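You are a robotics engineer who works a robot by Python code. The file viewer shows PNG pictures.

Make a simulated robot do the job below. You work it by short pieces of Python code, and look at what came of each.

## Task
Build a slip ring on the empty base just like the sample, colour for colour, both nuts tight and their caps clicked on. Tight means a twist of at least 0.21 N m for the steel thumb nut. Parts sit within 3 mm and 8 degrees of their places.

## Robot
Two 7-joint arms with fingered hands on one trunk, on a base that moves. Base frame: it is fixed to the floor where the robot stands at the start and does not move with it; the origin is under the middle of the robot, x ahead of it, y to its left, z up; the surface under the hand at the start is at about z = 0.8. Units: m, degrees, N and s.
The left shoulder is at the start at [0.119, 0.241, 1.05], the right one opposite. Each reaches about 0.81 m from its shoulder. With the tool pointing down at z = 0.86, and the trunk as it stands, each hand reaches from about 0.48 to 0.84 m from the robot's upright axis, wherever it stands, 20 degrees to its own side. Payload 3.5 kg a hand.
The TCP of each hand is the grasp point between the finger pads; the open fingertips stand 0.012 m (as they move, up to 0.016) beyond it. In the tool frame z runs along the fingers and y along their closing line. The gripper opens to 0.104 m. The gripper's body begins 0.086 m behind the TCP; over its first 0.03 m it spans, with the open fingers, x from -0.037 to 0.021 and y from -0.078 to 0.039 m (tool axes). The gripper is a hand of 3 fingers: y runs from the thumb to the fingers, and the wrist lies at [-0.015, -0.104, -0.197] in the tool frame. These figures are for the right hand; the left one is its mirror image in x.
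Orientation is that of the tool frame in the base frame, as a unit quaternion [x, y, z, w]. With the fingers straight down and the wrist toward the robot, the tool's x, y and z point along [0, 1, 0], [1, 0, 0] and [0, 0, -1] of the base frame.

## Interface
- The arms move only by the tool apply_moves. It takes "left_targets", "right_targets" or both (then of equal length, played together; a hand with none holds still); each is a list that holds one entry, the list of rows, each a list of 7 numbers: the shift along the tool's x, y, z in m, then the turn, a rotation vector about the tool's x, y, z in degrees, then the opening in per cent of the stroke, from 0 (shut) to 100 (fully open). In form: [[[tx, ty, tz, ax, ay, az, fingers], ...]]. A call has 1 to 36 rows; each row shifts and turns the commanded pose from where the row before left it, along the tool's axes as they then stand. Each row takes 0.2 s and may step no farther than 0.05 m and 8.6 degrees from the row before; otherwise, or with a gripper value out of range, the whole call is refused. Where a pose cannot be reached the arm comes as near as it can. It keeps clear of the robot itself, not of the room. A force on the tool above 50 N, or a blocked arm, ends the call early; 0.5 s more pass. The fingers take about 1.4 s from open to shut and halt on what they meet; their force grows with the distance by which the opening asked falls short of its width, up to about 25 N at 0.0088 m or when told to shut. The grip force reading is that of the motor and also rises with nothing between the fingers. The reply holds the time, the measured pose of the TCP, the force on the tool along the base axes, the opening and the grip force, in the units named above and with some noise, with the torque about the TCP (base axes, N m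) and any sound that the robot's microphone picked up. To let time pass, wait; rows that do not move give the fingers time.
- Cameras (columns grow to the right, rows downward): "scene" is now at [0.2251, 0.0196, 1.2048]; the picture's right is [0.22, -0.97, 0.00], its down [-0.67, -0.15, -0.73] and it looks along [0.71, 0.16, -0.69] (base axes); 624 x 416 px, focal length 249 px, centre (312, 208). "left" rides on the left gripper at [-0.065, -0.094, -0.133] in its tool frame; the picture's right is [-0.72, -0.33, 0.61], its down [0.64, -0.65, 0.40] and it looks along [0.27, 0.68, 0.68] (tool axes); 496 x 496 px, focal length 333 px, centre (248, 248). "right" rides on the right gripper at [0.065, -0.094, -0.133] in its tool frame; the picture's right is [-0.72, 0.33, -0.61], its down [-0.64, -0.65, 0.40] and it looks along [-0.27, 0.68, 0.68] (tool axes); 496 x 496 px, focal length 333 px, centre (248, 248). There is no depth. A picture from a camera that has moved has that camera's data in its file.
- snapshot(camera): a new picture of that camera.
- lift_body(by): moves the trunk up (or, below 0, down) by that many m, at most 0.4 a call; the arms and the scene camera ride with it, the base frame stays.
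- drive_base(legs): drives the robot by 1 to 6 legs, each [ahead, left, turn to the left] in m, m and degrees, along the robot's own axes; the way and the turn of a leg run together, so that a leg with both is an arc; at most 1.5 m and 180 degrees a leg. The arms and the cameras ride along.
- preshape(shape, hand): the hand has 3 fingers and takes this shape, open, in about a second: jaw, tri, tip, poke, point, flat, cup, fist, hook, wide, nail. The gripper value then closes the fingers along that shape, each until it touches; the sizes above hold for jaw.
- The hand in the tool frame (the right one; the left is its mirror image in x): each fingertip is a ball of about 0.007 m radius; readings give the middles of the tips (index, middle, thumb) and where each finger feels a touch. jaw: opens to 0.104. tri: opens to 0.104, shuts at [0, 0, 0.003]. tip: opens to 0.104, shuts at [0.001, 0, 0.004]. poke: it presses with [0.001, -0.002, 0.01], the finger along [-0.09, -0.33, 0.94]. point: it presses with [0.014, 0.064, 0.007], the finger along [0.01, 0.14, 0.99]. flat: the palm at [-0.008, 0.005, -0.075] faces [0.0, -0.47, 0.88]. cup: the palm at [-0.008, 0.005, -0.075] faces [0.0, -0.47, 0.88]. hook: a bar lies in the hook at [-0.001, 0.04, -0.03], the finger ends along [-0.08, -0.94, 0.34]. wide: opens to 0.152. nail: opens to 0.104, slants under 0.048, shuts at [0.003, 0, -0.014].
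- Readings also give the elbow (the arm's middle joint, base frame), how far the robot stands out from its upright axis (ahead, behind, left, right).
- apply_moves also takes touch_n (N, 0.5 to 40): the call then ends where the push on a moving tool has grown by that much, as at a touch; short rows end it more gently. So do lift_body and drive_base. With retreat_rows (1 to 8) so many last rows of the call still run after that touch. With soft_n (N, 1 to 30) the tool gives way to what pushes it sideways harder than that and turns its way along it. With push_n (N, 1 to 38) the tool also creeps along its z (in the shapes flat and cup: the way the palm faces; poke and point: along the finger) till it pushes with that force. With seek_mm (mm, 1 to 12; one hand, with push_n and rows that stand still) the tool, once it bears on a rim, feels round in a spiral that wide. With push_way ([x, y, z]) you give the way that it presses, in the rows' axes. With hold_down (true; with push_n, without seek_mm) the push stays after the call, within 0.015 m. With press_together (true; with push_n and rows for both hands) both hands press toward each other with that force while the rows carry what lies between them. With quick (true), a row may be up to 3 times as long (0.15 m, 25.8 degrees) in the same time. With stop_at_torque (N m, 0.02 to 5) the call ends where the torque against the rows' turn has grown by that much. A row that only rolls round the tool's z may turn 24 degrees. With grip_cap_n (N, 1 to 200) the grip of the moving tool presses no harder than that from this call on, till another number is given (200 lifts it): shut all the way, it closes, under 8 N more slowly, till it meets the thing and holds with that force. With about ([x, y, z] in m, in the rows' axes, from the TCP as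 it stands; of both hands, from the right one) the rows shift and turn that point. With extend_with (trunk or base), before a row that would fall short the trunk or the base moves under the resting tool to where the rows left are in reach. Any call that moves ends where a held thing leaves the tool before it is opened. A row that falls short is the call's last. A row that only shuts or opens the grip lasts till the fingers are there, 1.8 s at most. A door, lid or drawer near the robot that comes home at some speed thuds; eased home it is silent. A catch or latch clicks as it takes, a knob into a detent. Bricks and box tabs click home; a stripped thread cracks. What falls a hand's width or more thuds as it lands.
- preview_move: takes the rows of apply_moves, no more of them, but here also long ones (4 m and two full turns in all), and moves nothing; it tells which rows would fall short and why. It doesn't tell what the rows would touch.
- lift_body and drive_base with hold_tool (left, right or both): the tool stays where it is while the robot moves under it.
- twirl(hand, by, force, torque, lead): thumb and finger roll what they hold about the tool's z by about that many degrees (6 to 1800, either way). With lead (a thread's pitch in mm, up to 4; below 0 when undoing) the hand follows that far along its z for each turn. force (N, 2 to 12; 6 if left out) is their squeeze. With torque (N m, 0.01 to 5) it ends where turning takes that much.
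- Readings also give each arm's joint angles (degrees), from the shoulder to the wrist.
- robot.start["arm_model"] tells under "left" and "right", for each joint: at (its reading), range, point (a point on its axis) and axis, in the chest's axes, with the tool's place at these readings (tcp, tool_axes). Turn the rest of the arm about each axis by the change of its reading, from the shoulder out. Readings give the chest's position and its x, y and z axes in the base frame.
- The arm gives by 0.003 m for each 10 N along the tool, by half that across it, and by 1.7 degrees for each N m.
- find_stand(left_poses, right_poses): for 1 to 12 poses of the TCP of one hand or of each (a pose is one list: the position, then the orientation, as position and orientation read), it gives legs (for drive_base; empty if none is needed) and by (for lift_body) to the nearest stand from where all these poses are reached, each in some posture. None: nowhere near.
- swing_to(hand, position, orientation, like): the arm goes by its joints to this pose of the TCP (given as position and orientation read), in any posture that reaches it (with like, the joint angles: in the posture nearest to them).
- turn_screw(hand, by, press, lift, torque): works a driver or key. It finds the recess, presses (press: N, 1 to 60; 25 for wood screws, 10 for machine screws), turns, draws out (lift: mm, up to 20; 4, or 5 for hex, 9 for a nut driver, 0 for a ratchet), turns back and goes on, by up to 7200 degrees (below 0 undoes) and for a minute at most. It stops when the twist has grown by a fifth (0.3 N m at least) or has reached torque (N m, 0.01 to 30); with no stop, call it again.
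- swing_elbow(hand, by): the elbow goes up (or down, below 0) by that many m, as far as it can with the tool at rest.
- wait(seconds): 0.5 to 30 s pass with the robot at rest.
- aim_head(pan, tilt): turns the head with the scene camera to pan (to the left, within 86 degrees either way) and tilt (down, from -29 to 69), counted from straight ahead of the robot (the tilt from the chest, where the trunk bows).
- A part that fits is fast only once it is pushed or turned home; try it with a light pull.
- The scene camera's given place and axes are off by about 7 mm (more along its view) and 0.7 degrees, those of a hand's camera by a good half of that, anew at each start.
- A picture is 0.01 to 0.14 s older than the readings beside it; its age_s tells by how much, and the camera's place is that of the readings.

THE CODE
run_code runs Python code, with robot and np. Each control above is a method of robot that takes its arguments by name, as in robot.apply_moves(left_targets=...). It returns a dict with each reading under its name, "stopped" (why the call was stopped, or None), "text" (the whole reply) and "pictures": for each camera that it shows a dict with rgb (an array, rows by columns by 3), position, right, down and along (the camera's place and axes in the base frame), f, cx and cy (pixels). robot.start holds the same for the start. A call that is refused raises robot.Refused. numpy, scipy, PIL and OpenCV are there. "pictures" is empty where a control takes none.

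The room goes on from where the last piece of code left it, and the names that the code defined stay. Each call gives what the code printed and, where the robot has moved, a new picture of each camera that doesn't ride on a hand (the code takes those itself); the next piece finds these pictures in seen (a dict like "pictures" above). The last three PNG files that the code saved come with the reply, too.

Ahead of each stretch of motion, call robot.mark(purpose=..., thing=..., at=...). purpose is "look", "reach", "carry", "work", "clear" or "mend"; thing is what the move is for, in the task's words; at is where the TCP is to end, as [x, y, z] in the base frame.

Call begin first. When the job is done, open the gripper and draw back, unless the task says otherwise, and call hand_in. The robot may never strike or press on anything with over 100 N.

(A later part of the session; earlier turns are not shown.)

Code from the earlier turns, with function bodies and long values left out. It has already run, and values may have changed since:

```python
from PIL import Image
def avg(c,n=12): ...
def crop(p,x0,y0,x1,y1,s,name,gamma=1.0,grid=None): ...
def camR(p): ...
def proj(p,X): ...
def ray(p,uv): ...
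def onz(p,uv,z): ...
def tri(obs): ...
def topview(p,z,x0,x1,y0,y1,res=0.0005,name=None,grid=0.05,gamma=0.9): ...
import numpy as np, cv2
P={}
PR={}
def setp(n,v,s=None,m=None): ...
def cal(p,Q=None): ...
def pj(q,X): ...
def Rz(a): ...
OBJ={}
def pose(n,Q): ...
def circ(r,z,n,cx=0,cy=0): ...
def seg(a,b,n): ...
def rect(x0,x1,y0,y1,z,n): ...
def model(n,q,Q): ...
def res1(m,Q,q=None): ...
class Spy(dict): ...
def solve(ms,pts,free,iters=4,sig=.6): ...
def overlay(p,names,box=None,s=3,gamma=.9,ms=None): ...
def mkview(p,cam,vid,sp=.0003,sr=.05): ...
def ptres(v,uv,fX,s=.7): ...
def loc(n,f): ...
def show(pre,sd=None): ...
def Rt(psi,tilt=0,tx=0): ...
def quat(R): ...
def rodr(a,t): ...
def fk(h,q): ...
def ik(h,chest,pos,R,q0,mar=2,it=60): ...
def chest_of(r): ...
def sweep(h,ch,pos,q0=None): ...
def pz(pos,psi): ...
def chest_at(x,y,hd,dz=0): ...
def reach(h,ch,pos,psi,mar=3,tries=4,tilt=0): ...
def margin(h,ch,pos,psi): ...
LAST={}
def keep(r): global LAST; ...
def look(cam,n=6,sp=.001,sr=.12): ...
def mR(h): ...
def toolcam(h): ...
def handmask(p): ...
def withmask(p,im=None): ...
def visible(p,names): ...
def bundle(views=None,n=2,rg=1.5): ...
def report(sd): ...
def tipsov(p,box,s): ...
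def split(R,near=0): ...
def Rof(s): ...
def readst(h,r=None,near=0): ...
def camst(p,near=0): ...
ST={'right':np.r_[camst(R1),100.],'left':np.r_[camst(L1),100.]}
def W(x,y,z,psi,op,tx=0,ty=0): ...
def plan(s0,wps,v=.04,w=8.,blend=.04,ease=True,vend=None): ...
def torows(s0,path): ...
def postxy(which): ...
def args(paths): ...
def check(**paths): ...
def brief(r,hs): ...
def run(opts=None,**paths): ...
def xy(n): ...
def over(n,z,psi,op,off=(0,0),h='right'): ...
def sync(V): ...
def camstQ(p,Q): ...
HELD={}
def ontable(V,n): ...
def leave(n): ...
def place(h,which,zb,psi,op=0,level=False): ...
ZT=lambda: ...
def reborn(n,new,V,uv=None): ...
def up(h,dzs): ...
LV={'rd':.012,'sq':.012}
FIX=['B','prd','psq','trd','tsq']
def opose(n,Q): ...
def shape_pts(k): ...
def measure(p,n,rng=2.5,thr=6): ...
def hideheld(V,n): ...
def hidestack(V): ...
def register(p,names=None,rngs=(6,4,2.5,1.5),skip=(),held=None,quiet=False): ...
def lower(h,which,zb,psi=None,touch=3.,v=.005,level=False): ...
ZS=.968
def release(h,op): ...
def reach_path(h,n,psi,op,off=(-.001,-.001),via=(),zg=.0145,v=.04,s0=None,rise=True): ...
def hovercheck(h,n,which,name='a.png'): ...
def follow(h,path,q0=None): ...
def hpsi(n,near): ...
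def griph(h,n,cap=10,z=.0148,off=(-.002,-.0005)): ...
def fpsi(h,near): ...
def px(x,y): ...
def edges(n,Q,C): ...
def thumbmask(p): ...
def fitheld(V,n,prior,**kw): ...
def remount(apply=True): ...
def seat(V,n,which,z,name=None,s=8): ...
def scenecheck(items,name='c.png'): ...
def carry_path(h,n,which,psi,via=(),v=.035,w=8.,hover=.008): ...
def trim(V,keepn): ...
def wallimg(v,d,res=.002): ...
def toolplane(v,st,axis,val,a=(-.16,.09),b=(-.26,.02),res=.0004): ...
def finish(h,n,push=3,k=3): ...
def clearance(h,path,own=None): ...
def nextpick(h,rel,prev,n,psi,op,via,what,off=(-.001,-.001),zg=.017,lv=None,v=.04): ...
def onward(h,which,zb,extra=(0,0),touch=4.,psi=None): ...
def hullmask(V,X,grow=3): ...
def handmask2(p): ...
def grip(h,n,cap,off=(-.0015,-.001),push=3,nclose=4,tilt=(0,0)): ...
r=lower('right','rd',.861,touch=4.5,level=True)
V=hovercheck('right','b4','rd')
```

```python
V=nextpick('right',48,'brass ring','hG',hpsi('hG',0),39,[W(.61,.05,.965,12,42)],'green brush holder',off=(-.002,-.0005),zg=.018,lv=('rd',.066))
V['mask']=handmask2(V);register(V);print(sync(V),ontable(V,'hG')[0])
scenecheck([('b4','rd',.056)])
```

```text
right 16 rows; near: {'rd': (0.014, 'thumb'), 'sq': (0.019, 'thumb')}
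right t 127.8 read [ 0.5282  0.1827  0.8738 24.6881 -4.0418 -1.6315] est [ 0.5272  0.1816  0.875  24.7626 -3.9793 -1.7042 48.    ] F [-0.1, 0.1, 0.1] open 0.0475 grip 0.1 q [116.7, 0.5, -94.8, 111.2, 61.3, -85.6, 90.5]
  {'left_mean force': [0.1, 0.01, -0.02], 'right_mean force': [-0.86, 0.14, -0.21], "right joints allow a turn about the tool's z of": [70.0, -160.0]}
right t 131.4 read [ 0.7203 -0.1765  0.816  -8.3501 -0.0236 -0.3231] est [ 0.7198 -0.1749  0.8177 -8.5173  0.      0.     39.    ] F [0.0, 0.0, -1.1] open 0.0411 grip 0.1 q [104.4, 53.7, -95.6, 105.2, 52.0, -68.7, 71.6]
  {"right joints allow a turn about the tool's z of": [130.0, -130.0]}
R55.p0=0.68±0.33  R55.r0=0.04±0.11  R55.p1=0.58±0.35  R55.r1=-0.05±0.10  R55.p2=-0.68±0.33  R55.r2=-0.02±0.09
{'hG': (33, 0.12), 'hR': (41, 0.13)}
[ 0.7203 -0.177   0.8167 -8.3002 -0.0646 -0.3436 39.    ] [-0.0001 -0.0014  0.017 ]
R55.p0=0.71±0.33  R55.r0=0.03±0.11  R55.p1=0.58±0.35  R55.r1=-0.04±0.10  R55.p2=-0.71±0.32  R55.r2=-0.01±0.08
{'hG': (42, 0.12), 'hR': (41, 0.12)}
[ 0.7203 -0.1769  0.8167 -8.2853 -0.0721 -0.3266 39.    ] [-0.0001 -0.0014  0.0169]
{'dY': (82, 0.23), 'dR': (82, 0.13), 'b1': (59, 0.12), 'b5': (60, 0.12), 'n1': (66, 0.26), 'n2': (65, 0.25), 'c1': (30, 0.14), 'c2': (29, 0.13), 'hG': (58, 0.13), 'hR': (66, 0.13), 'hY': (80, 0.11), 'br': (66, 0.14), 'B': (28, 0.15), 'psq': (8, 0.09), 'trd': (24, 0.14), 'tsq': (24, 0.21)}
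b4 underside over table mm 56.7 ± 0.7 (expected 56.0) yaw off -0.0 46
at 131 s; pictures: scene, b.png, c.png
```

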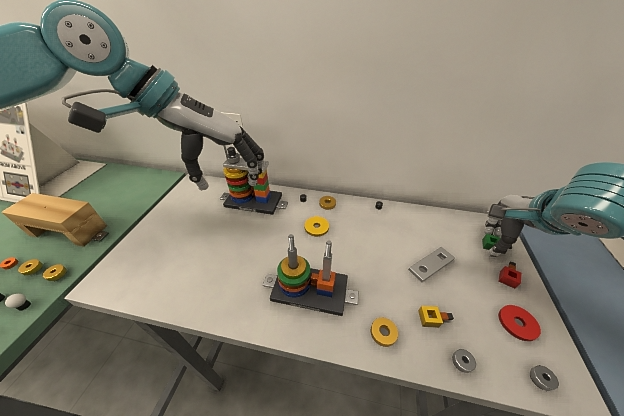

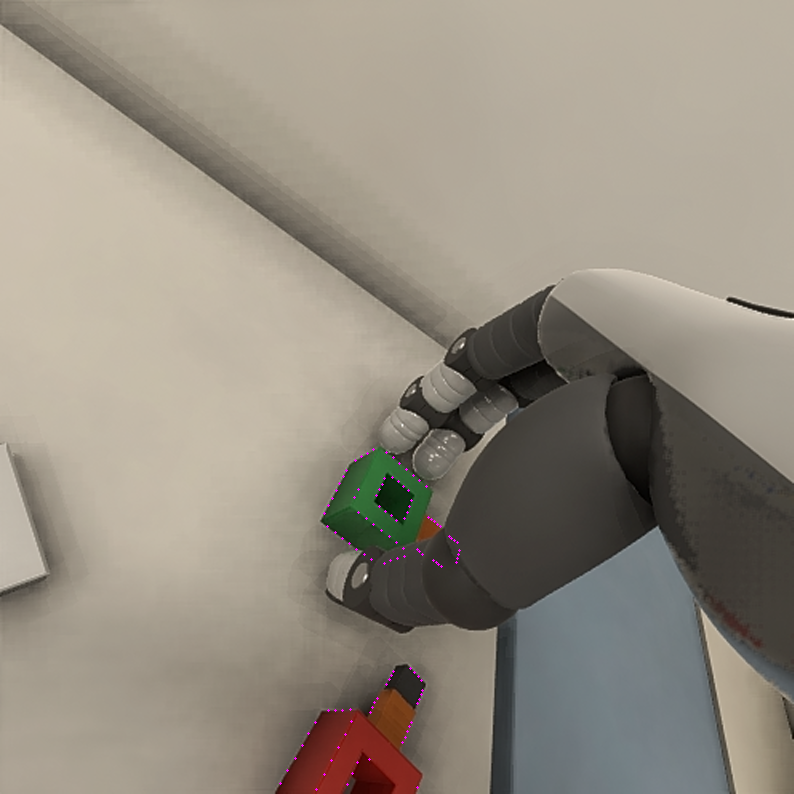

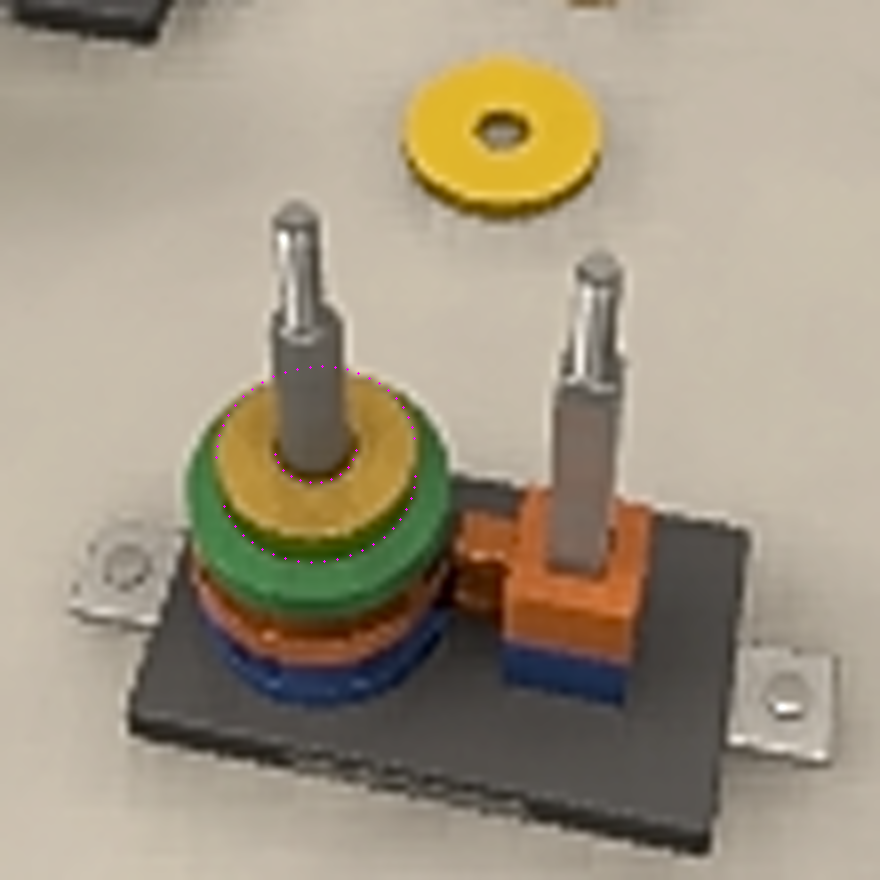

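```python
r,V=griph('right','hG')
if r['right_gripper_force']>5:
    psi=fpsi('right',183);print(psi)
    pa,tgt=carry_path('right','hG','sq',psi,via=[W(.61,-.05,.955,85,0),W(.56,.045,.975,140,0)],w=8.2);print(np.round(pa[::3],3))
    if check(right=pa):
        leave('hG');robot.mark(purpose="carry",thing="green brush holder onto the square post",at=[tgt[0],tgt[1],.875])
        r=run(right=pa);V=hovercheck('right','hG','sq')
```

```text
right t 132.9 read [ 0.7196 -0.1746  0.8145 -8.9217 -0.1363  0.3357] est [ 0.7198 -0.1749  0.8145 -8.5173  0.      0.      0.    ] F [0.9, 0.1, 0.5] open 0.0208 grip 10.4 q [104.3, 52.9, -95.7, 104.7, 52.2, -69.4, 72.1]
  {'right_touch': [[0.0058, 0.0114, 0.0047], [-0.0105, 0.0118, 0.0035], [0.0002, -0.0146, 0.0032]], "right joints allow a turn about the tool's z of": [130.0, -130.0]}
{'hR': (39, 0.11)}
H.x=717.76±0.31  H.y=-177.16±0.22  H.z=799.76±0.29  H.a=-96.24±0.89  H.tx=-0.59±0.63  H.ty=-0.10±0.73
held in tool mm [-3.  -2.  15.2] edges 32 res 0.14
180.83957039629104
[[  0.72   -0.174   0.818  -8.739  -0.197   0.129   0.   ]
 [  0.72   -0.174   0.854  -8.23   -0.068   0.045   0.   ]
 [  0.692  -0.142   0.886  15.69    0.      0.      0.   ]
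 [  0.663  -0.11    0.91   39.633   0.      0.      0.   ]
 [  0.635  -0.078   0.934  63.577   0.      0.      0.   ]
 [  0.609  -0.044   0.954  87.52    0.      0.      0.   ]
 [  0.586  -0.004   0.965 111.463   0.      0.      0.   ]
 [  0.564   0.037   0.972 135.407   0.      0.      0.   ]
 [  0.544   0.082   0.974 159.35    0.      0.      0.   ]
 [  0.527   0.121   0.969 180.5     0.      0.      0.   ]]
right 29 rows; near: {'sq': (0.013, 'thumb')}
right t 139.1 read [  0.5263   0.1229   0.9636 180.9725   0.0817  -0.0803] est [  0.5266   0.1221   0.9608 180.8396   0.       0.       0.    ] F [0.2, -0.8, -0.1] open 0.0202 grip 9.1 q [117.5, -3.3, -85.6, 62.3, 135.1, -109.7, -102.3]
  {'right_touch': [[0.0058, 0.0125, 0.0033], [-0.011, 0.0118, 0.0035], [0.0008, -0.014, 0.0034]], "right joints allow a turn about the tool's z of": [230.0, -60.0]}
{'b1': (59, 0.25), 'B': (40, 0.12), 'psq': (4, 0.12), 'tsq': (7, 0.0)}
[  0.5243   0.1221   0.9636 180.9753   0.0224  -0.0492   0.    ]
H.x=526.24±0.63  H.y=125.42±0.29  H.z=948.71±0.63  H.a=92.49±0.92  H.tx=0.65±0.80  H.ty=-0.78±1.06
held in tool mm [-3.3 -2.  14.9] edges 35 res 0.25
hole - post mm [-2.2736  0.276 ] yaw off -0.8562106164820591
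at 139 s; pictures: scene, b.png, a.png
```

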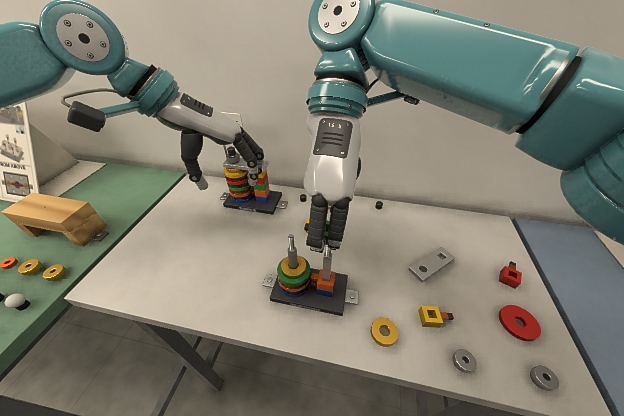

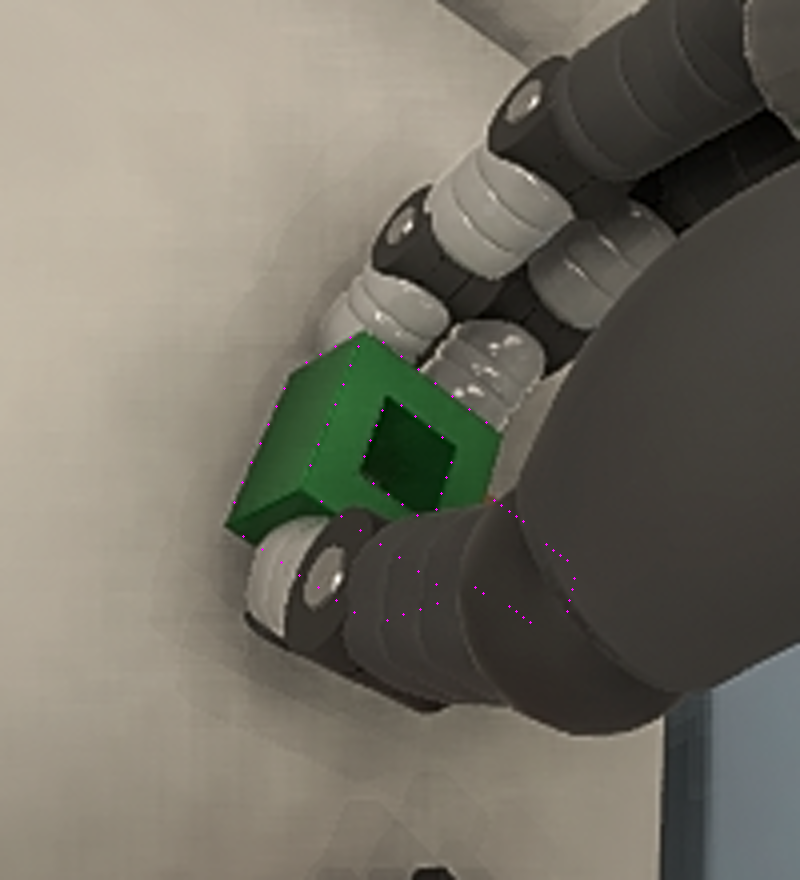

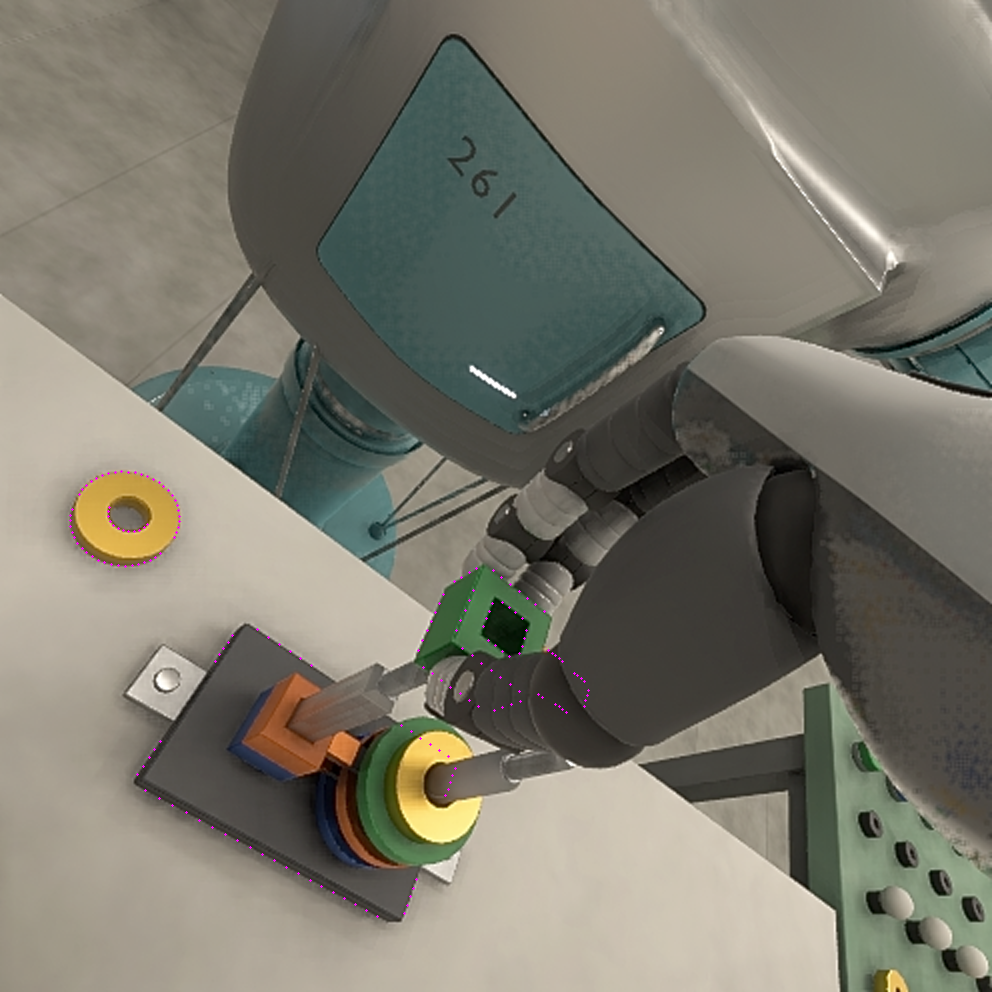

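```python
_edges2=edges
def edges(n,Q,C):
    X,T,Wt=_edges2(n,Q,C)
    if n in('prd','psq'): Wt=Wt*(X[:,2]>LV[n[1:]]+.003)
    if n=='B':   # a side seen at a grazing angle mirrors the table: leave out its lower edge
        d=C-X;g=np.where(np.abs(np.abs(X[:,0])-Q['base.a'])<1e-7,np.abs(d[:,0]),np.abs(d[:,1]))/np.linalg.norm(d,axis=1);Wt=Wt*~((X[:,2]<1e-6)&(g<.3))
    return X,T,Wt
def hidestack(V):
    for w,r in(('rd',.028),('sq',.019)):
        top=LV[w];c=postxy(w)
        V.setdefault('hide',{})['st'+w]=(hullmask(V,np.vstack([circ(r,P['zt']+z,24,*c)[0] for z in(.01,top)]),2),('t'+w,'p'+w))
        V['hide']['po'+w]=(hullmask(V,np.vstack([circ(.008,P['zt']+z,12,*c)[0] for z in(.01,.136)]),2),('p'+w,'t'+w))
_visible0=visible
def visible(p,names): return _visible0(p,[n for n in names if n not in FIX])+[n for n in names if n in FIX and ((model(n,cal(p),P)[0]-cal(p)['position'])@cal(p)['R'][:,2]).min()>.03]
V['rgb']=avg('right',12)['rgb'];V.pop('sm',None)
register(V,held='hG');print(sync(V));HELD['right']=fitheld(V,'hG',HELD['right']);print('hole - post',(xy('H')-postxy('sq'))*1e3)
Image.fromarray(overlay(V,V['objs']+['H'],(50,260,310,470),5,.7)).save('a.png')
```

```text
R58.p0=0.58±0.41  R58.r0=-0.08±0.07  R58.p1=-1.38±0.40  R58.r1=-0.01±0.09  R58.p2=0.33±0.40  R58.r2=-0.06±0.07
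{'b1': (59, 0.25), 'B': (11, 0.13), 'prd': (16, 0.13), 'psq': (25, 0.12), 'trd': (9, 0.13), 'tsq': (7, 0.01)}
[  0.5245   0.122    0.9637 180.9182   0.0236  -0.0189   0.    ]
H.x=526.71±0.63  H.y=125.29±0.29  H.z=949.02±0.63  H.a=92.34±0.91  H.tx=0.88±0.80  H.ty=-1.01±1.05
held in tool mm [-3.2 -2.2 14.7] edges 34 res 0.26
hole - post [-1.8079  0.1441]
at 139 s; pictures: a.png
```

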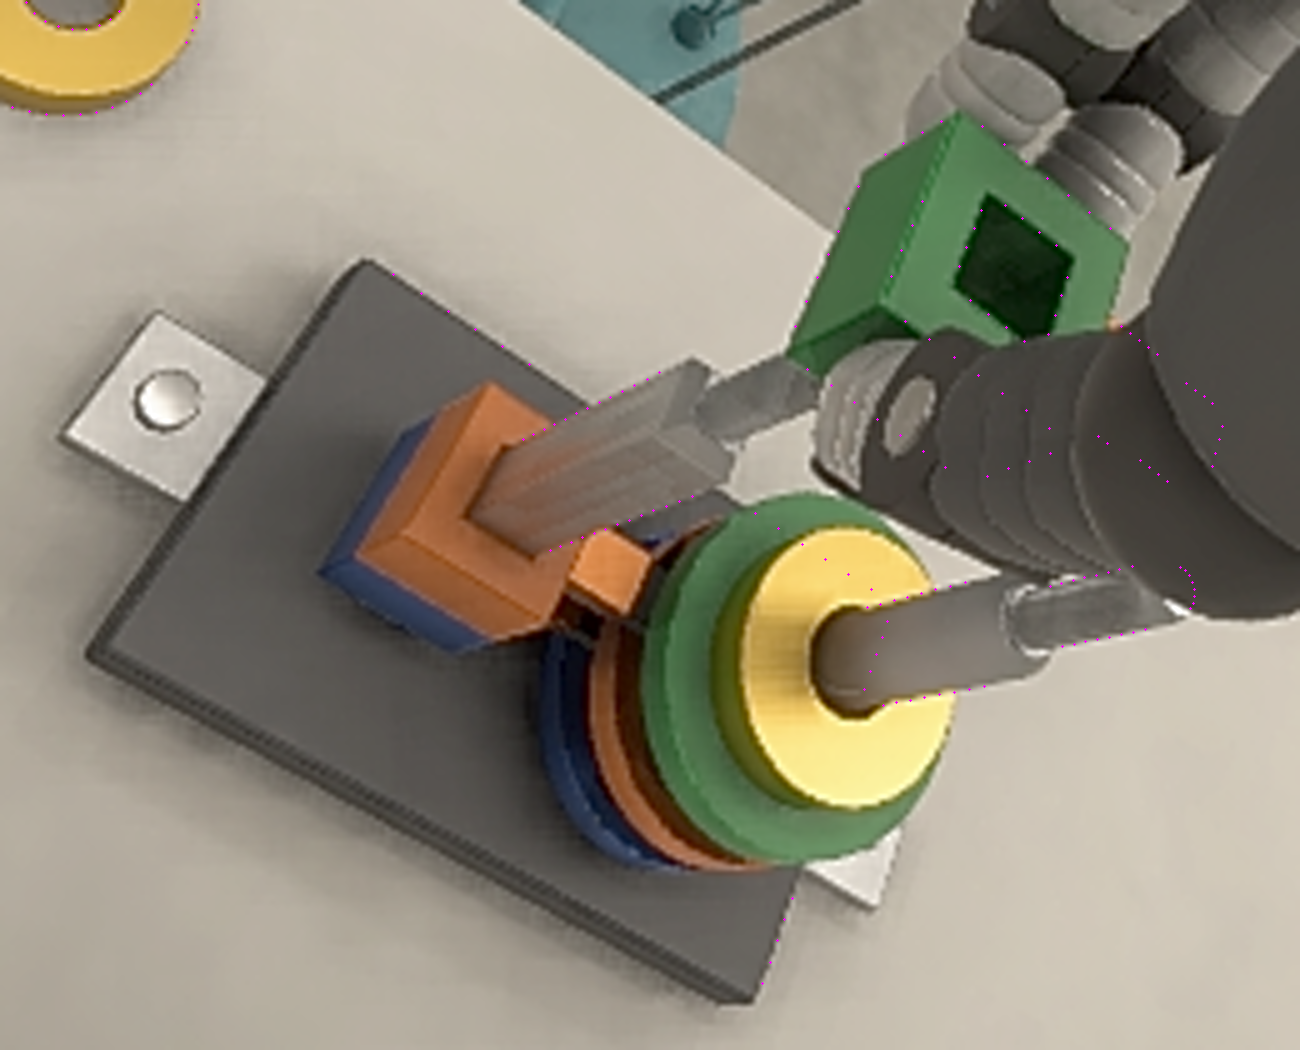

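```python
r=lower('right','sq',.858,psi=fpsi('right',183),touch=4.5)
V=hovercheck('right','hG','sq');V['objs']=[]
CH=chest_of(LAST)
for nm,pos,pss in [('dR',(.56,-.183,.812),(90,120,150)),('b1',(.487,.022,.812),(90,120,150)),('rd hi',(*postxy('rd'),.972),(140,150,160)),('rd lo',(*postxy('rd'),.878),(140,150,160))]:
    print(nm,[(ps,margin('right',CH,pos,ps),clearance('right',[W(*pos,ps,55)])) for ps in pss])
```

```text
19 {'sq': (0.002, 'thumb')}
right t 143.3 read [  0.5281   0.1224   0.8709 181.7828   0.0798   0.0823] est [  0.5264   0.1219   0.8727 181.9229   0.       0.       0.    ] F [-0.1, 1.5, 0.9] open 0.02 grip 10.3 q [109.3, -2.1, -92.3, 66.3, 129.3, -101.5, -107.2]
  {'right_touch': [[0.0058, 0.0112, 0.0032], [-0.0111, 0.0126, 0.0043], [-0.0002, -0.0156, 0.0031]], "right joints allow a turn about the tool's z of": [100.0, -70.0]}
{'b1': (59, 0.24), 'B': (9, 0.25)}
[  0.5256   0.1219   0.8716 181.6943   0.0398   0.0394   0.    ]
H.x=529.07±0.64  H.y=124.79±0.30  H.z=856.94±0.66  H.a=93.86±1.14  H.tx=-0.68±0.93  H.ty=-0.38±2.32
held in tool mm [-2.7 -3.6 14.7] edges 25 res 0.23
hole - post mm [ 0.5574 -0.3497] yaw off 0.5181545837950807
dR [(90, 15, {}), (120, 15, {}), (150, 15, {})]
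b1 [(90, 10, {}), (120, 15, {}), (150, 15, {})]
rd hi [(140, 15, {}), (150, 15, {}), (160, 15, {})]
rd lo [(140, 15, {'rd': (0.015, 'body'), 'sq': (0.015, 'thumb')}), (150, 15, {'rd': (0.015, 'body'), 'sq': (0.022, 'thumb')}), (160, 15, {'rd': (0.015, 'body')})]
at 143 s; pictures: scene, a.png
```

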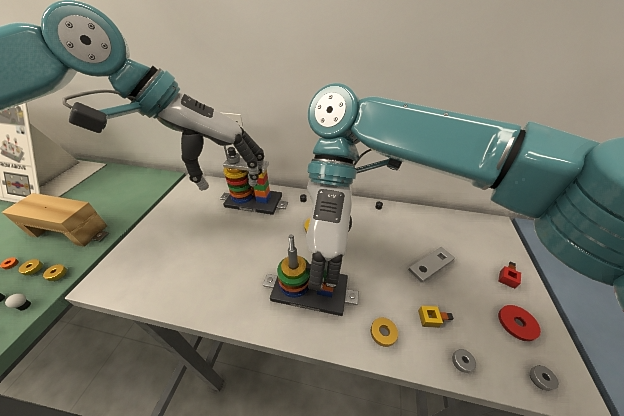

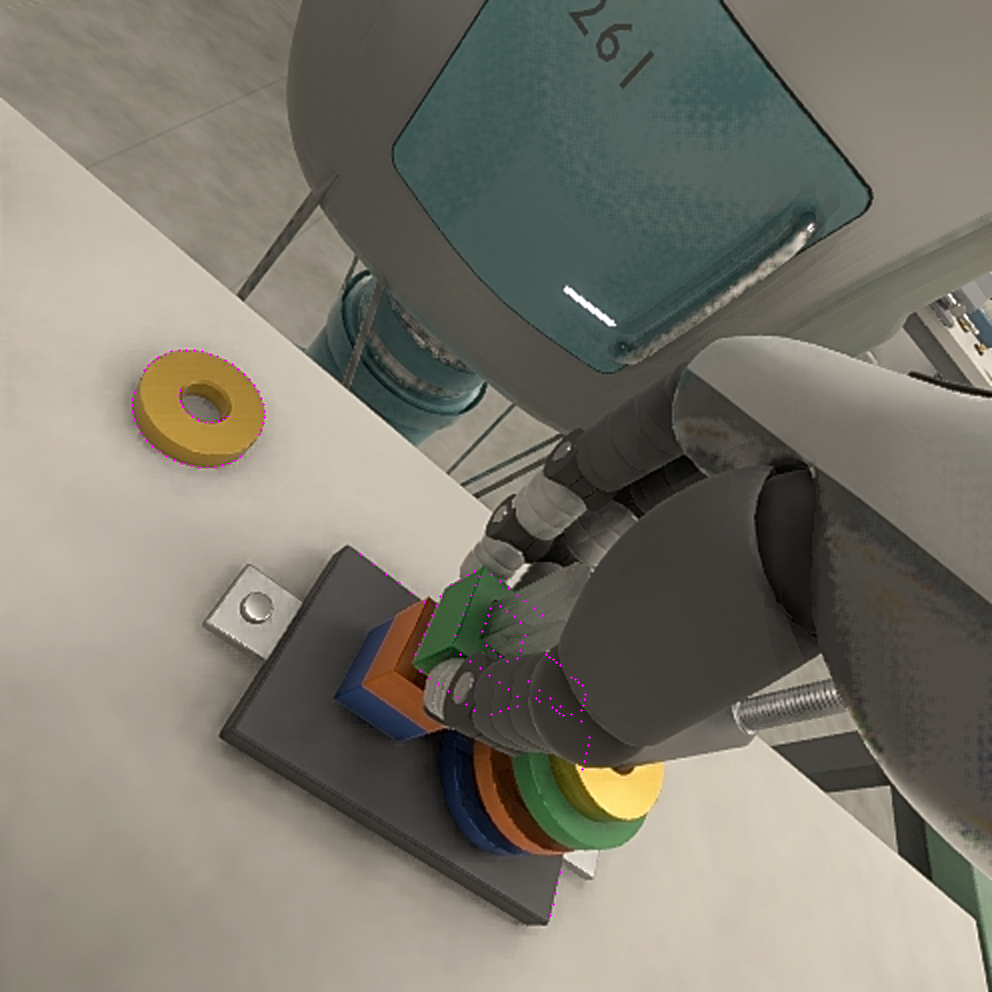

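```python
V=nextpick('right',36,'green brush holder','dR',130,63,[W(.545,-.02,.965,158,52)],'red disc',zg=.018,lv=('sq',.066))
scenecheck([('hG','sq',.048)])
```

```text
right 14 rows; near: {'sq': (0.007, 'thumb')}
right t 144.7 read [  0.5283   0.1222   0.8712 181.7828   0.162    0.0025] est [  0.5256   0.1219   0.8716 181.6943   0.0398   0.0394  36.    ] F [0.2, 0.3, 0.3] open 0.0338 grip 0.0 q [109.3, -2.0, -92.3, 66.4, 129.3, -101.5, -107.3]
  {'left_mean force': [0.07, -0.01, 0.12], 'right_mean force': [-0.04, 0.04, -0.15], "right joints allow a turn about the tool's z of": [100.0, -70.0]}
right t 147.9 read [  0.5611  -0.181    0.8176 130.1327   0.0393  -0.1077] est [  0.5573  -0.1827   0.8177 130.       0.       0.      63.    ] F [-0.1, 0.0, 0.2] open 0.0673 grip 0.1 q [106.0, 59.3, -97.0, 95.7, 126.4, -85.0, -95.0]
  {"right joints allow a turn about the tool's z of": [220.0, -110.0]}
R60.p0=-0.86±0.30  R60.r0=0.05±0.07  R60.p1=-2.30±0.19  R60.r1=0.06±0.07  R60.p2=-0.50±0.20  R60.r2=0.02±0.06
{'dR': (62, 0.24), 'n1': (50, 0.53), 'n2': (60, 0.64), 'hR': (35, 0.22)}
[  0.5596  -0.1814   0.8169 130.2712   0.1281  -0.0264  63.    ] [ 0.0017 -0.0005  0.0172]
{'dY': (82, 0.23), 'dR': (64, 0.5), 'b1': (59, 0.11), 'b5': (60, 0.11), 'n1': (66, 0.27), 'n2': (64, 0.16), 'c1': (30, 0.18), 'c2': (29, 0.14), 'hR': (66, 0.14), 'hY': (78, 0.11), 'br': (66, 0.14), 'B': (28, 0.14), 'prd': (16, 0.19), 'psq': (16, 0.14), 'trd': (24, 0.14), 'tsq': (24, 0.14)}
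hG underside over table mm 48.6 ± 0.8 (expected 48.0) yaw off -0.2 50
at 148 s; pictures: scene, b.png, c.png
```

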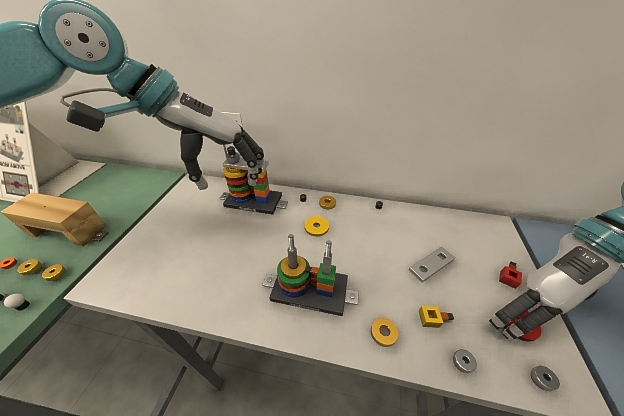

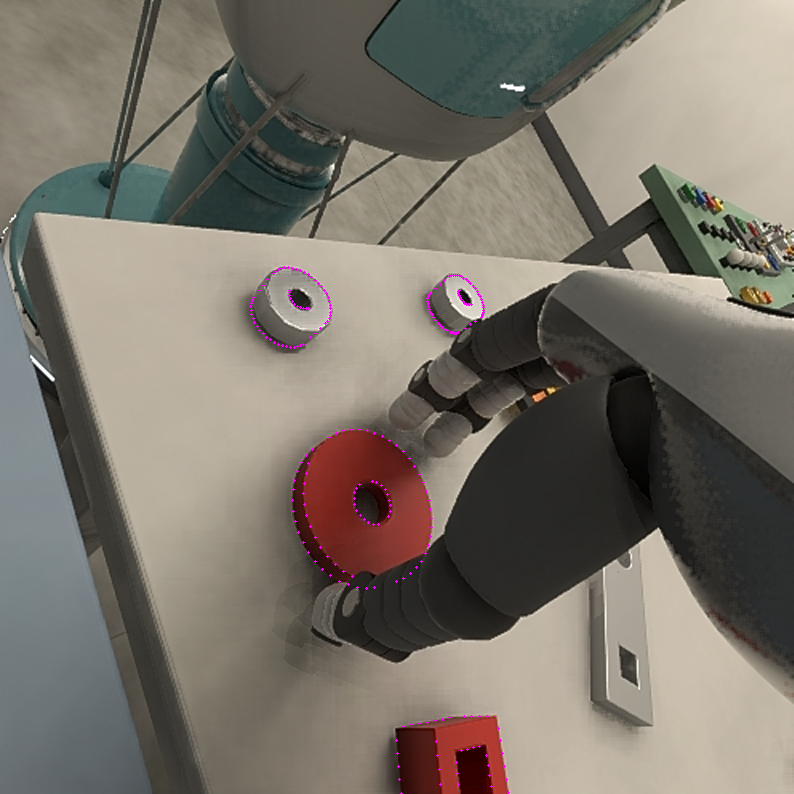

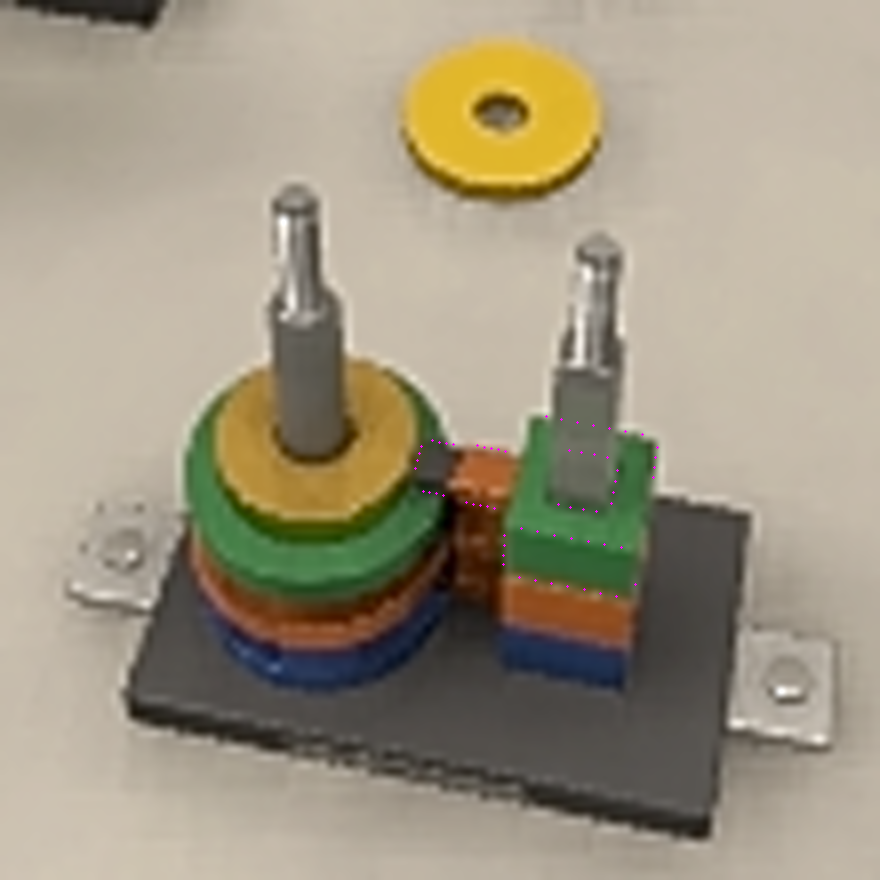

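```python
r,V=grip('right','dR',5,off=(-.001,-.001),push=4,nclose=6)
if r['right_gripper_force']>3.5:
    pa,tgt=carry_path('right','dR','rd',150,v=.028)
    if check(right=pa):
        leave('dR');robot.mark(purpose="carry",thing="red disc onto the round post",at=[tgt[0],tgt[1],.88])
        r=run(right=pa);V=hovercheck('right','dR','rd')
```

```text
right t 151.3 read [  0.5588  -0.1829   0.811  130.1327   0.0393  -0.1077] est [  0.5588  -0.1829   0.811  130.1327   0.0393  -0.1077   0.    ] F [0.3, -0.4, 4.6] open 0.0469 grip 5.0 q [105.2, 59.7, -97.0, 96.2, 125.9, -84.4, -95.3]
  {'left_mean force': [-0.04, 0.0, 0.03], 'right_mean force': [0.08, -0.03, 1.92], 'right_touch': [[0.0076, 0.0248, 0.0067], [-0.0091, 0.0215, 0.0055], [0.001, -0.0306, 0.0048]], "right joints allow a turn about the tool's z of": [220.0, -110.0]}
{'n1': (47, 0.6), 'n2': (58, 0.5)}
H.x=560.88±0.14  H.y=-185.07±0.25  H.z=799.79±0.28  H.a=-0.00  H.tx=0.09±0.43  H.ty=0.05±0.46
held in tool mm [-0.4 -4.1 12. ] edges 42 res 0.25
right 21 rows; near: {'sq': (0.021, 'thumb'), 'rd': (0.01, 'thumb')}
right t 156.0 read [  0.5226   0.1813   0.9555 150.1581  -0.0575   0.0992] est [  0.5216   0.1808   0.9577 150.       0.       0.       0.    ] F [0.6, -0.7, -0.7] open 0.0465 grip 5.0 q [117.8, -2.6, -87.6, 65.8, 136.2, -88.2, -76.5]
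  {'right_touch': [[0.0056, 0.022, 0.0037], [-0.0092, 0.021, 0.0044], [0.0013, -0.0302, 0.0041]], "right joints allow a turn about the tool's z of": [160.0, -40.0]}
{'B': (9, 0.16), 'prd': (16, 0.1), 'psq': (8, 0.31), 'tsq': (13, 0.35)}
[  0.5203   0.1811   0.9555 150.1873  -0.1558   0.1078   0.    ]
H.x=524.12±0.37  H.y=179.36±0.50  H.z=943.35±0.59  H.a=19.94  H.tx=-0.09±1.37  H.ty=0.63±1.12
held in tool mm [-0.5 -4.2 12.1] edges 41 res 0.21
hole - post mm [-1.2492  0.2438] yaw off -73.40299461332246
at 156 s; pictures: scene, b.png, a.png
```

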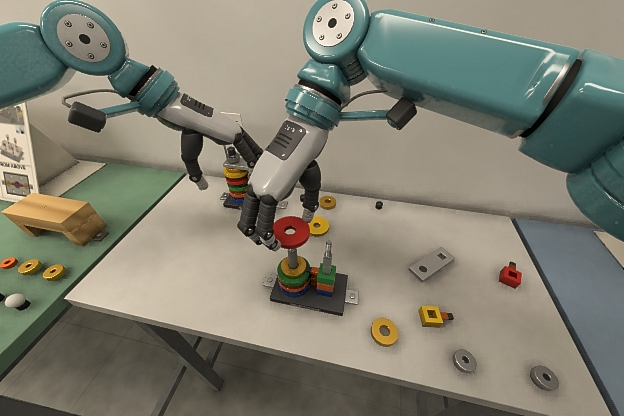

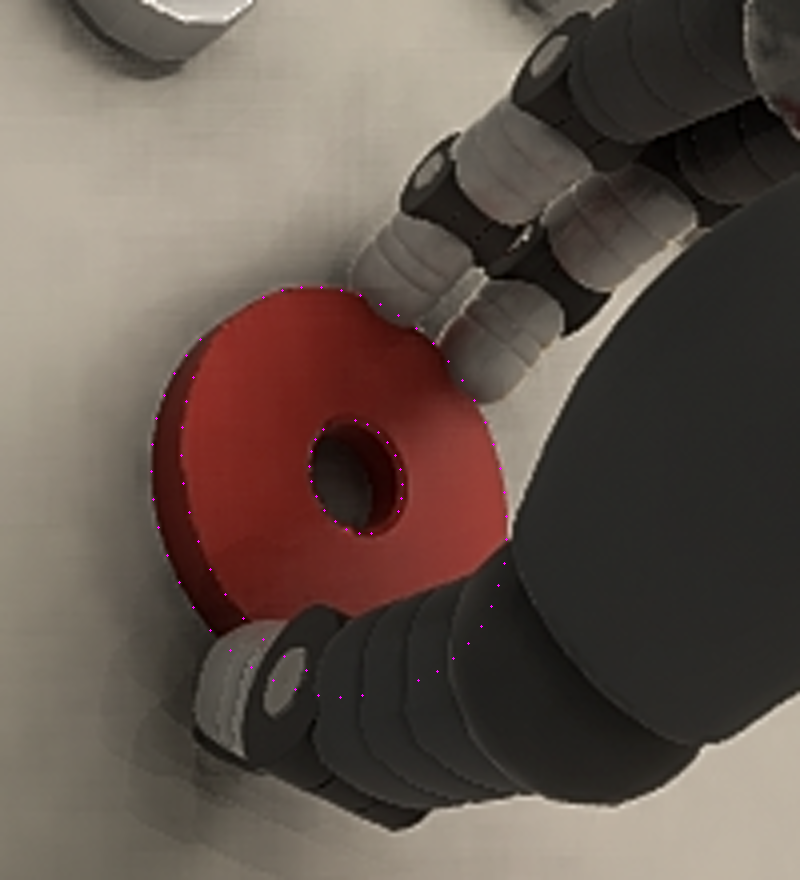

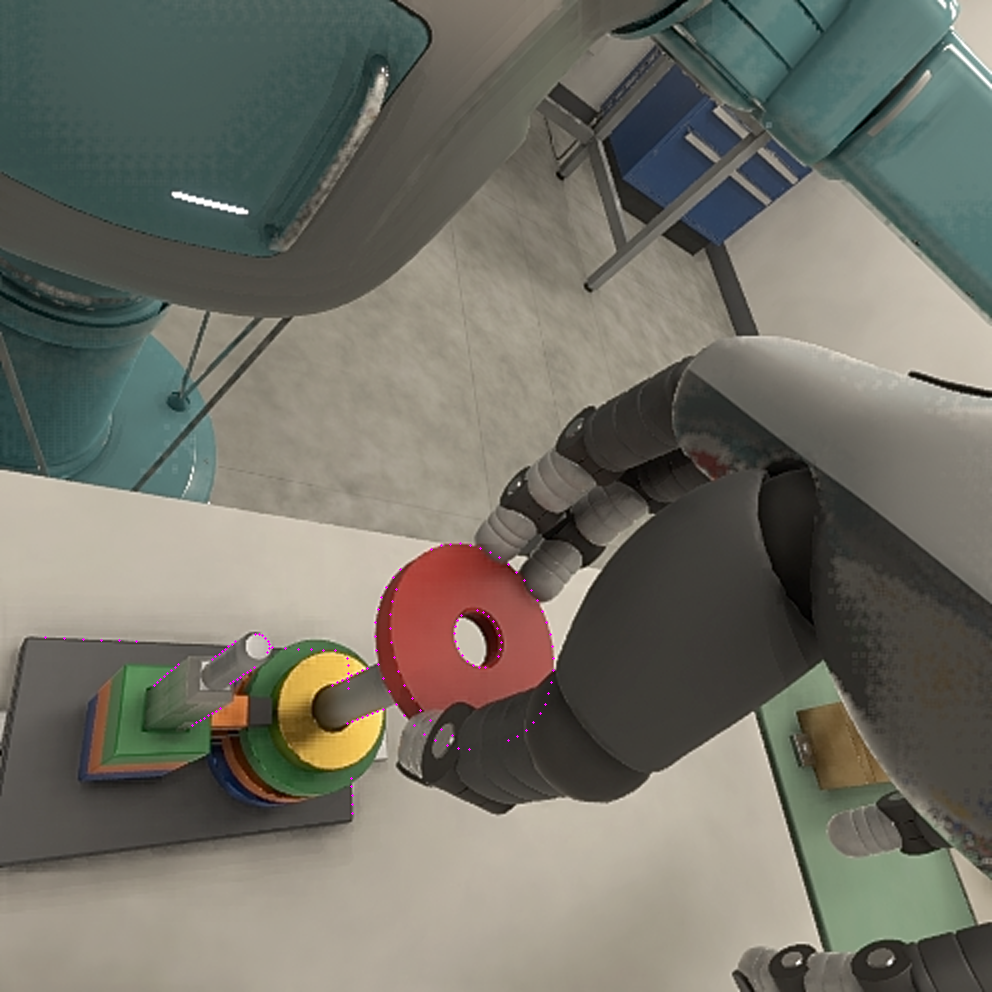

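```python
def joint(V,n,which,name='c.png'):
    h=V['cam'];Vs=look('scene',10);X=np.r_[xy('H'),P['H.z']]+shape_pts(OBJ[n])@pose('H',P)[1].T
    Vs['hide']={'held':(hullmask(Vs,X,3),())};register(Vs,quiet=True,rngs=(4,2.5,1.5))
    c0,M0=HELD[h]
    def link(Q):
        pos,R=camstQ(V,Q);t,M=pose('H',Q);return (R.T@(t-pos)-c0)/[.003,.003,.0005]
    for k in'xyz':PR['H.'+k]=(P['H.'+k],.01)
    m0=V['mask']
    for rg in(2.5,1.5):
        ms=[measure(V,o,rg) for o in V['objs']]
        if OBJ[n]=='holder':V['mask']=thumbmask(V)
        ms+=[measure(V,'H',rg),measure(Vs,'H',min(rg,1.5),12)];V['mask']=m0
        sd=solve(ms,[link],lambda k:k.startswith(V['id']+'.') or (k.startswith('H.') and (k!='H.a' or OBJ[n] in('holder','bridge'))),3)
    show(['H'],sd);pos,R=camstQ(V,P);t,M=pose('H',P);HELD[h]=(R.T@(t-pos),R.T@M);sync(V);Vs['objs']=[]
    print('joint: hole - post mm',(xy('H')-postxy(which))*1e3,'scene res',np.median(np.abs(res1(ms[-1],P))),len(ms[-1]['i']),'in tool',HELD[h][0])
    u=pj(cal(Vs),np.r_[xy('H'),P['H.z']]);Image.fromarray(overlay(Vs,['H','trd','tsq'],(u[0]-50,u[1]-40,u[0]+60,u[1]+50),8,.8)).save(name)
joint(V,'dR','rd')
r=lower('right','rd',.8675,touch=4)
V=hovercheck('right','dR','rd');V['objs']=[]
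```

```text
{'dY': (60, 0.23), 'b1': (59, 0.13), 'b5': (60, 0.13), 'n1': (66, 0.25), 'n2': (65, 0.13), 'c1': (27, 0.23), 'c2': (29, 0.14), 'hR': (66, 0.14), 'hY': (80, 0.12), 'br': (64, 0.24), 'B': (28, 0.12), 'prd': (16, 0.14), 'psq': (16, 0.13), 'tsq': (24, 0.13)}
H.x=524.05±0.18  H.y=179.39±0.20  H.z=943.06±0.25  H.a=19.94  H.tx=-0.28±0.83  H.ty=0.66±0.64
joint: hole - post mm [-1.3201  0.2763] scene res 0.13128620954774556 77 in tool [-0.0004 -0.0041  0.0122]
16 {'rd': (0.001, 'thumb'), 'sq': (0.021, 'thumb')}
right t 159.6 read [  0.5245   0.1814   0.8804 150.1581  -0.0575   0.0992] est [  0.5216   0.1808   0.8797 150.184    0.       0.       0.    ] F [-0.7, 0.1, 0.3] open 0.0447 grip 5.2 q [112.0, -1.5, -93.4, 69.5, 133.2, -81.0, -79.9]
  {'right_touch': [[0.005, 0.0232, 0.0038], [-0.0097, 0.022, 0.0045], [0.0, -0.0291, 0.0043]], "right joints allow a turn about the tool's z of": [70.0, -50.0]}
{'B': (5, 0.01), 'psq': (8, 0.33), 'tsq': (16, 0.09)}
[  0.5219   0.1806   0.8801 150.2383  -0.0782   0.0683   0.    ]
H.x=525.75±0.38  H.y=178.69±0.57  H.z=867.72±0.61  H.a=19.99  H.tx=-0.70±1.60  H.ty=0.07±1.17
held in tool mm [-0.3 -4.3 12.4] edges 35 res 0.23
hole - post mm [ 0.38   -0.4245] yaw off -73.34841509223519
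at 160 s; pictures: scene, c.png, a.png
```

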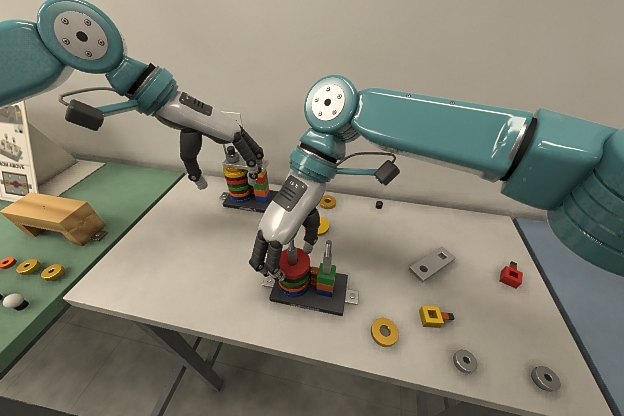

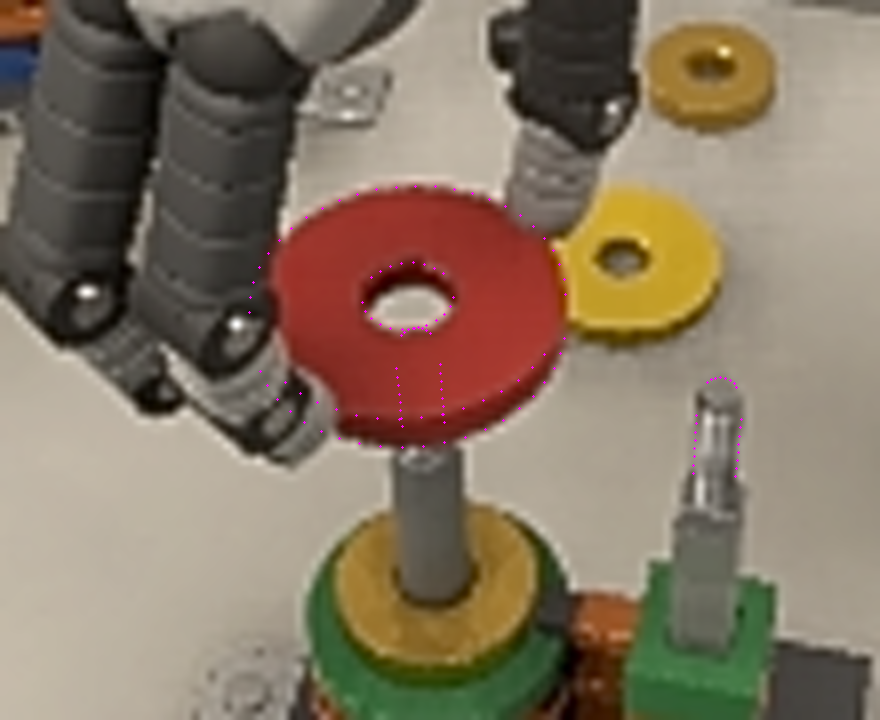

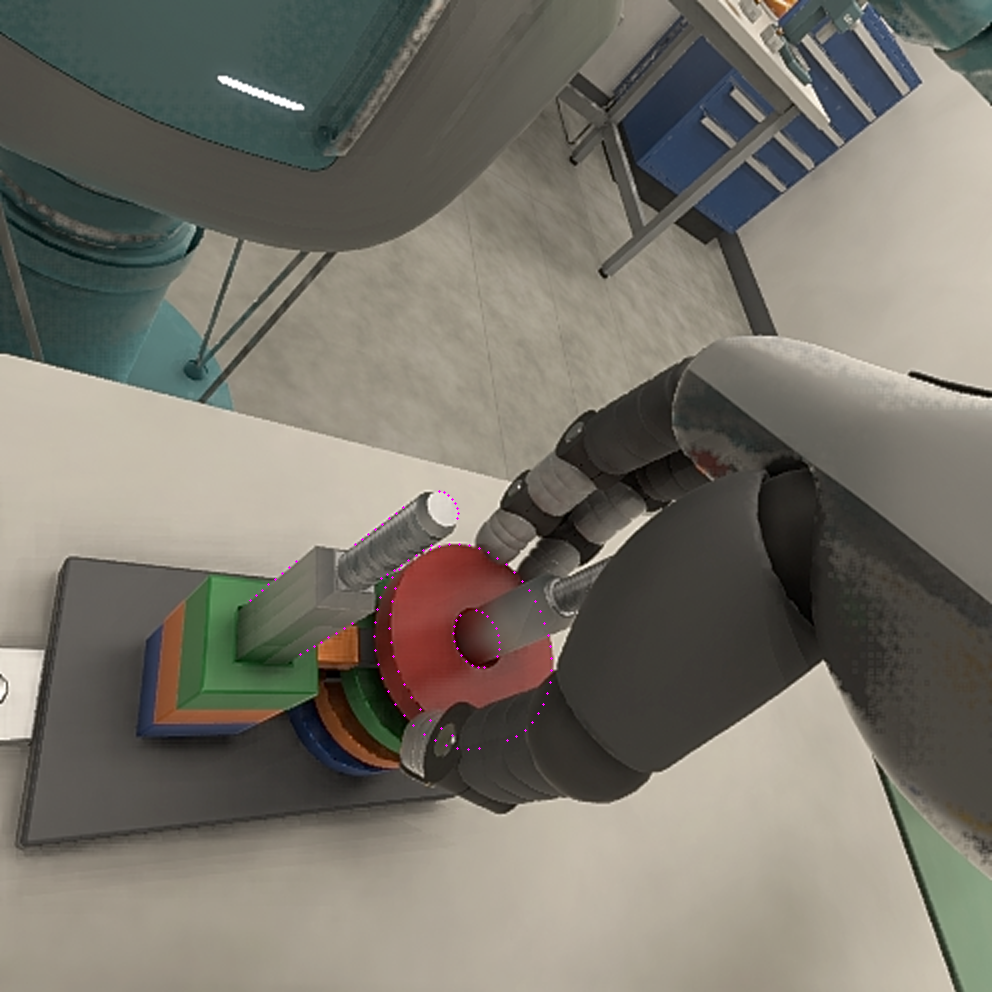

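```python
V=nextpick('right',60,'red disc','b1',145,51,[W(.495,.065,.966,147,53)],'brass ring',off=(-.0015,-.001),zg=.0175,lv=('rd',.074))
scenecheck([('dR','rd',.066)])
```

```text
right 11 rows; near: {'rd': (0.019, 'thumb'), 'sq': (0.021, 'thumb')}
right t 161.0 read [  0.5244   0.1815   0.8805 150.0015  -0.0573   0.0992] est [  0.5219   0.1806   0.8801 150.2383  -0.0782   0.0683  60.    ] F [0.8, -0.3, -0.3] open 0.0632 grip 0.2 q [112.0, -1.5, -93.4, 69.4, 133.2, -81.1, -79.9]
  {'left_mean force': [-0.08, -0.16, 0.18], 'right_mean force': [0.04, -0.03, -0.08], "right joints allow a turn about the tool's z of": [70.0, -50.0]}
right t 163.6 read [  0.4856   0.0218   0.8152 144.7699   0.2072  -0.1508] est [  0.4849   0.0219   0.8172 145.       0.       0.      51.    ] F [0.4, -0.5, -0.7] open 0.0525 grip 0.0 q [106.0, 32.1, -97.5, 107.0, 123.8, -70.2, -75.7]
  {"right joints allow a turn about the tool's z of": [100.0, -140.0]}
R66.p0=-1.24±0.22  R66.r0=-0.05±0.08  R66.p1=-0.60±0.17  R66.r1=0.11±0.09  R66.p2=-0.38±0.27  R66.r2=0.02±0.03
{'b1': (40, 0.13), 'hY': (58, 0.24), 'B': (20, 0.06)}
[  0.4854   0.0222   0.8161 144.7273   0.3656   0.0783  51.    ] [-0.0009 -0.0008  0.0163]
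{'dY': (82, 0.16), 'b1': (33, 0.38), 'b5': (60, 0.13), 'n1': (66, 0.24), 'n2': (64, 0.19), 'c1': (30, 0.16), 'c2': (29, 0.19), 'hR': (52, 0.16), 'hY': (79, 0.08), 'br': (41, 0.67), 'B': (28, 0.11), 'prd': (12, 0.25), 'psq': (16, 0.13), 'trd': (23, 0.12), 'tsq': (23, 0.14)}
dR underside over table mm 65.8 ± 0.6 (expected 66.0) yaw off 0.0 62
at 164 s; pictures: scene, b.png, c.png
```

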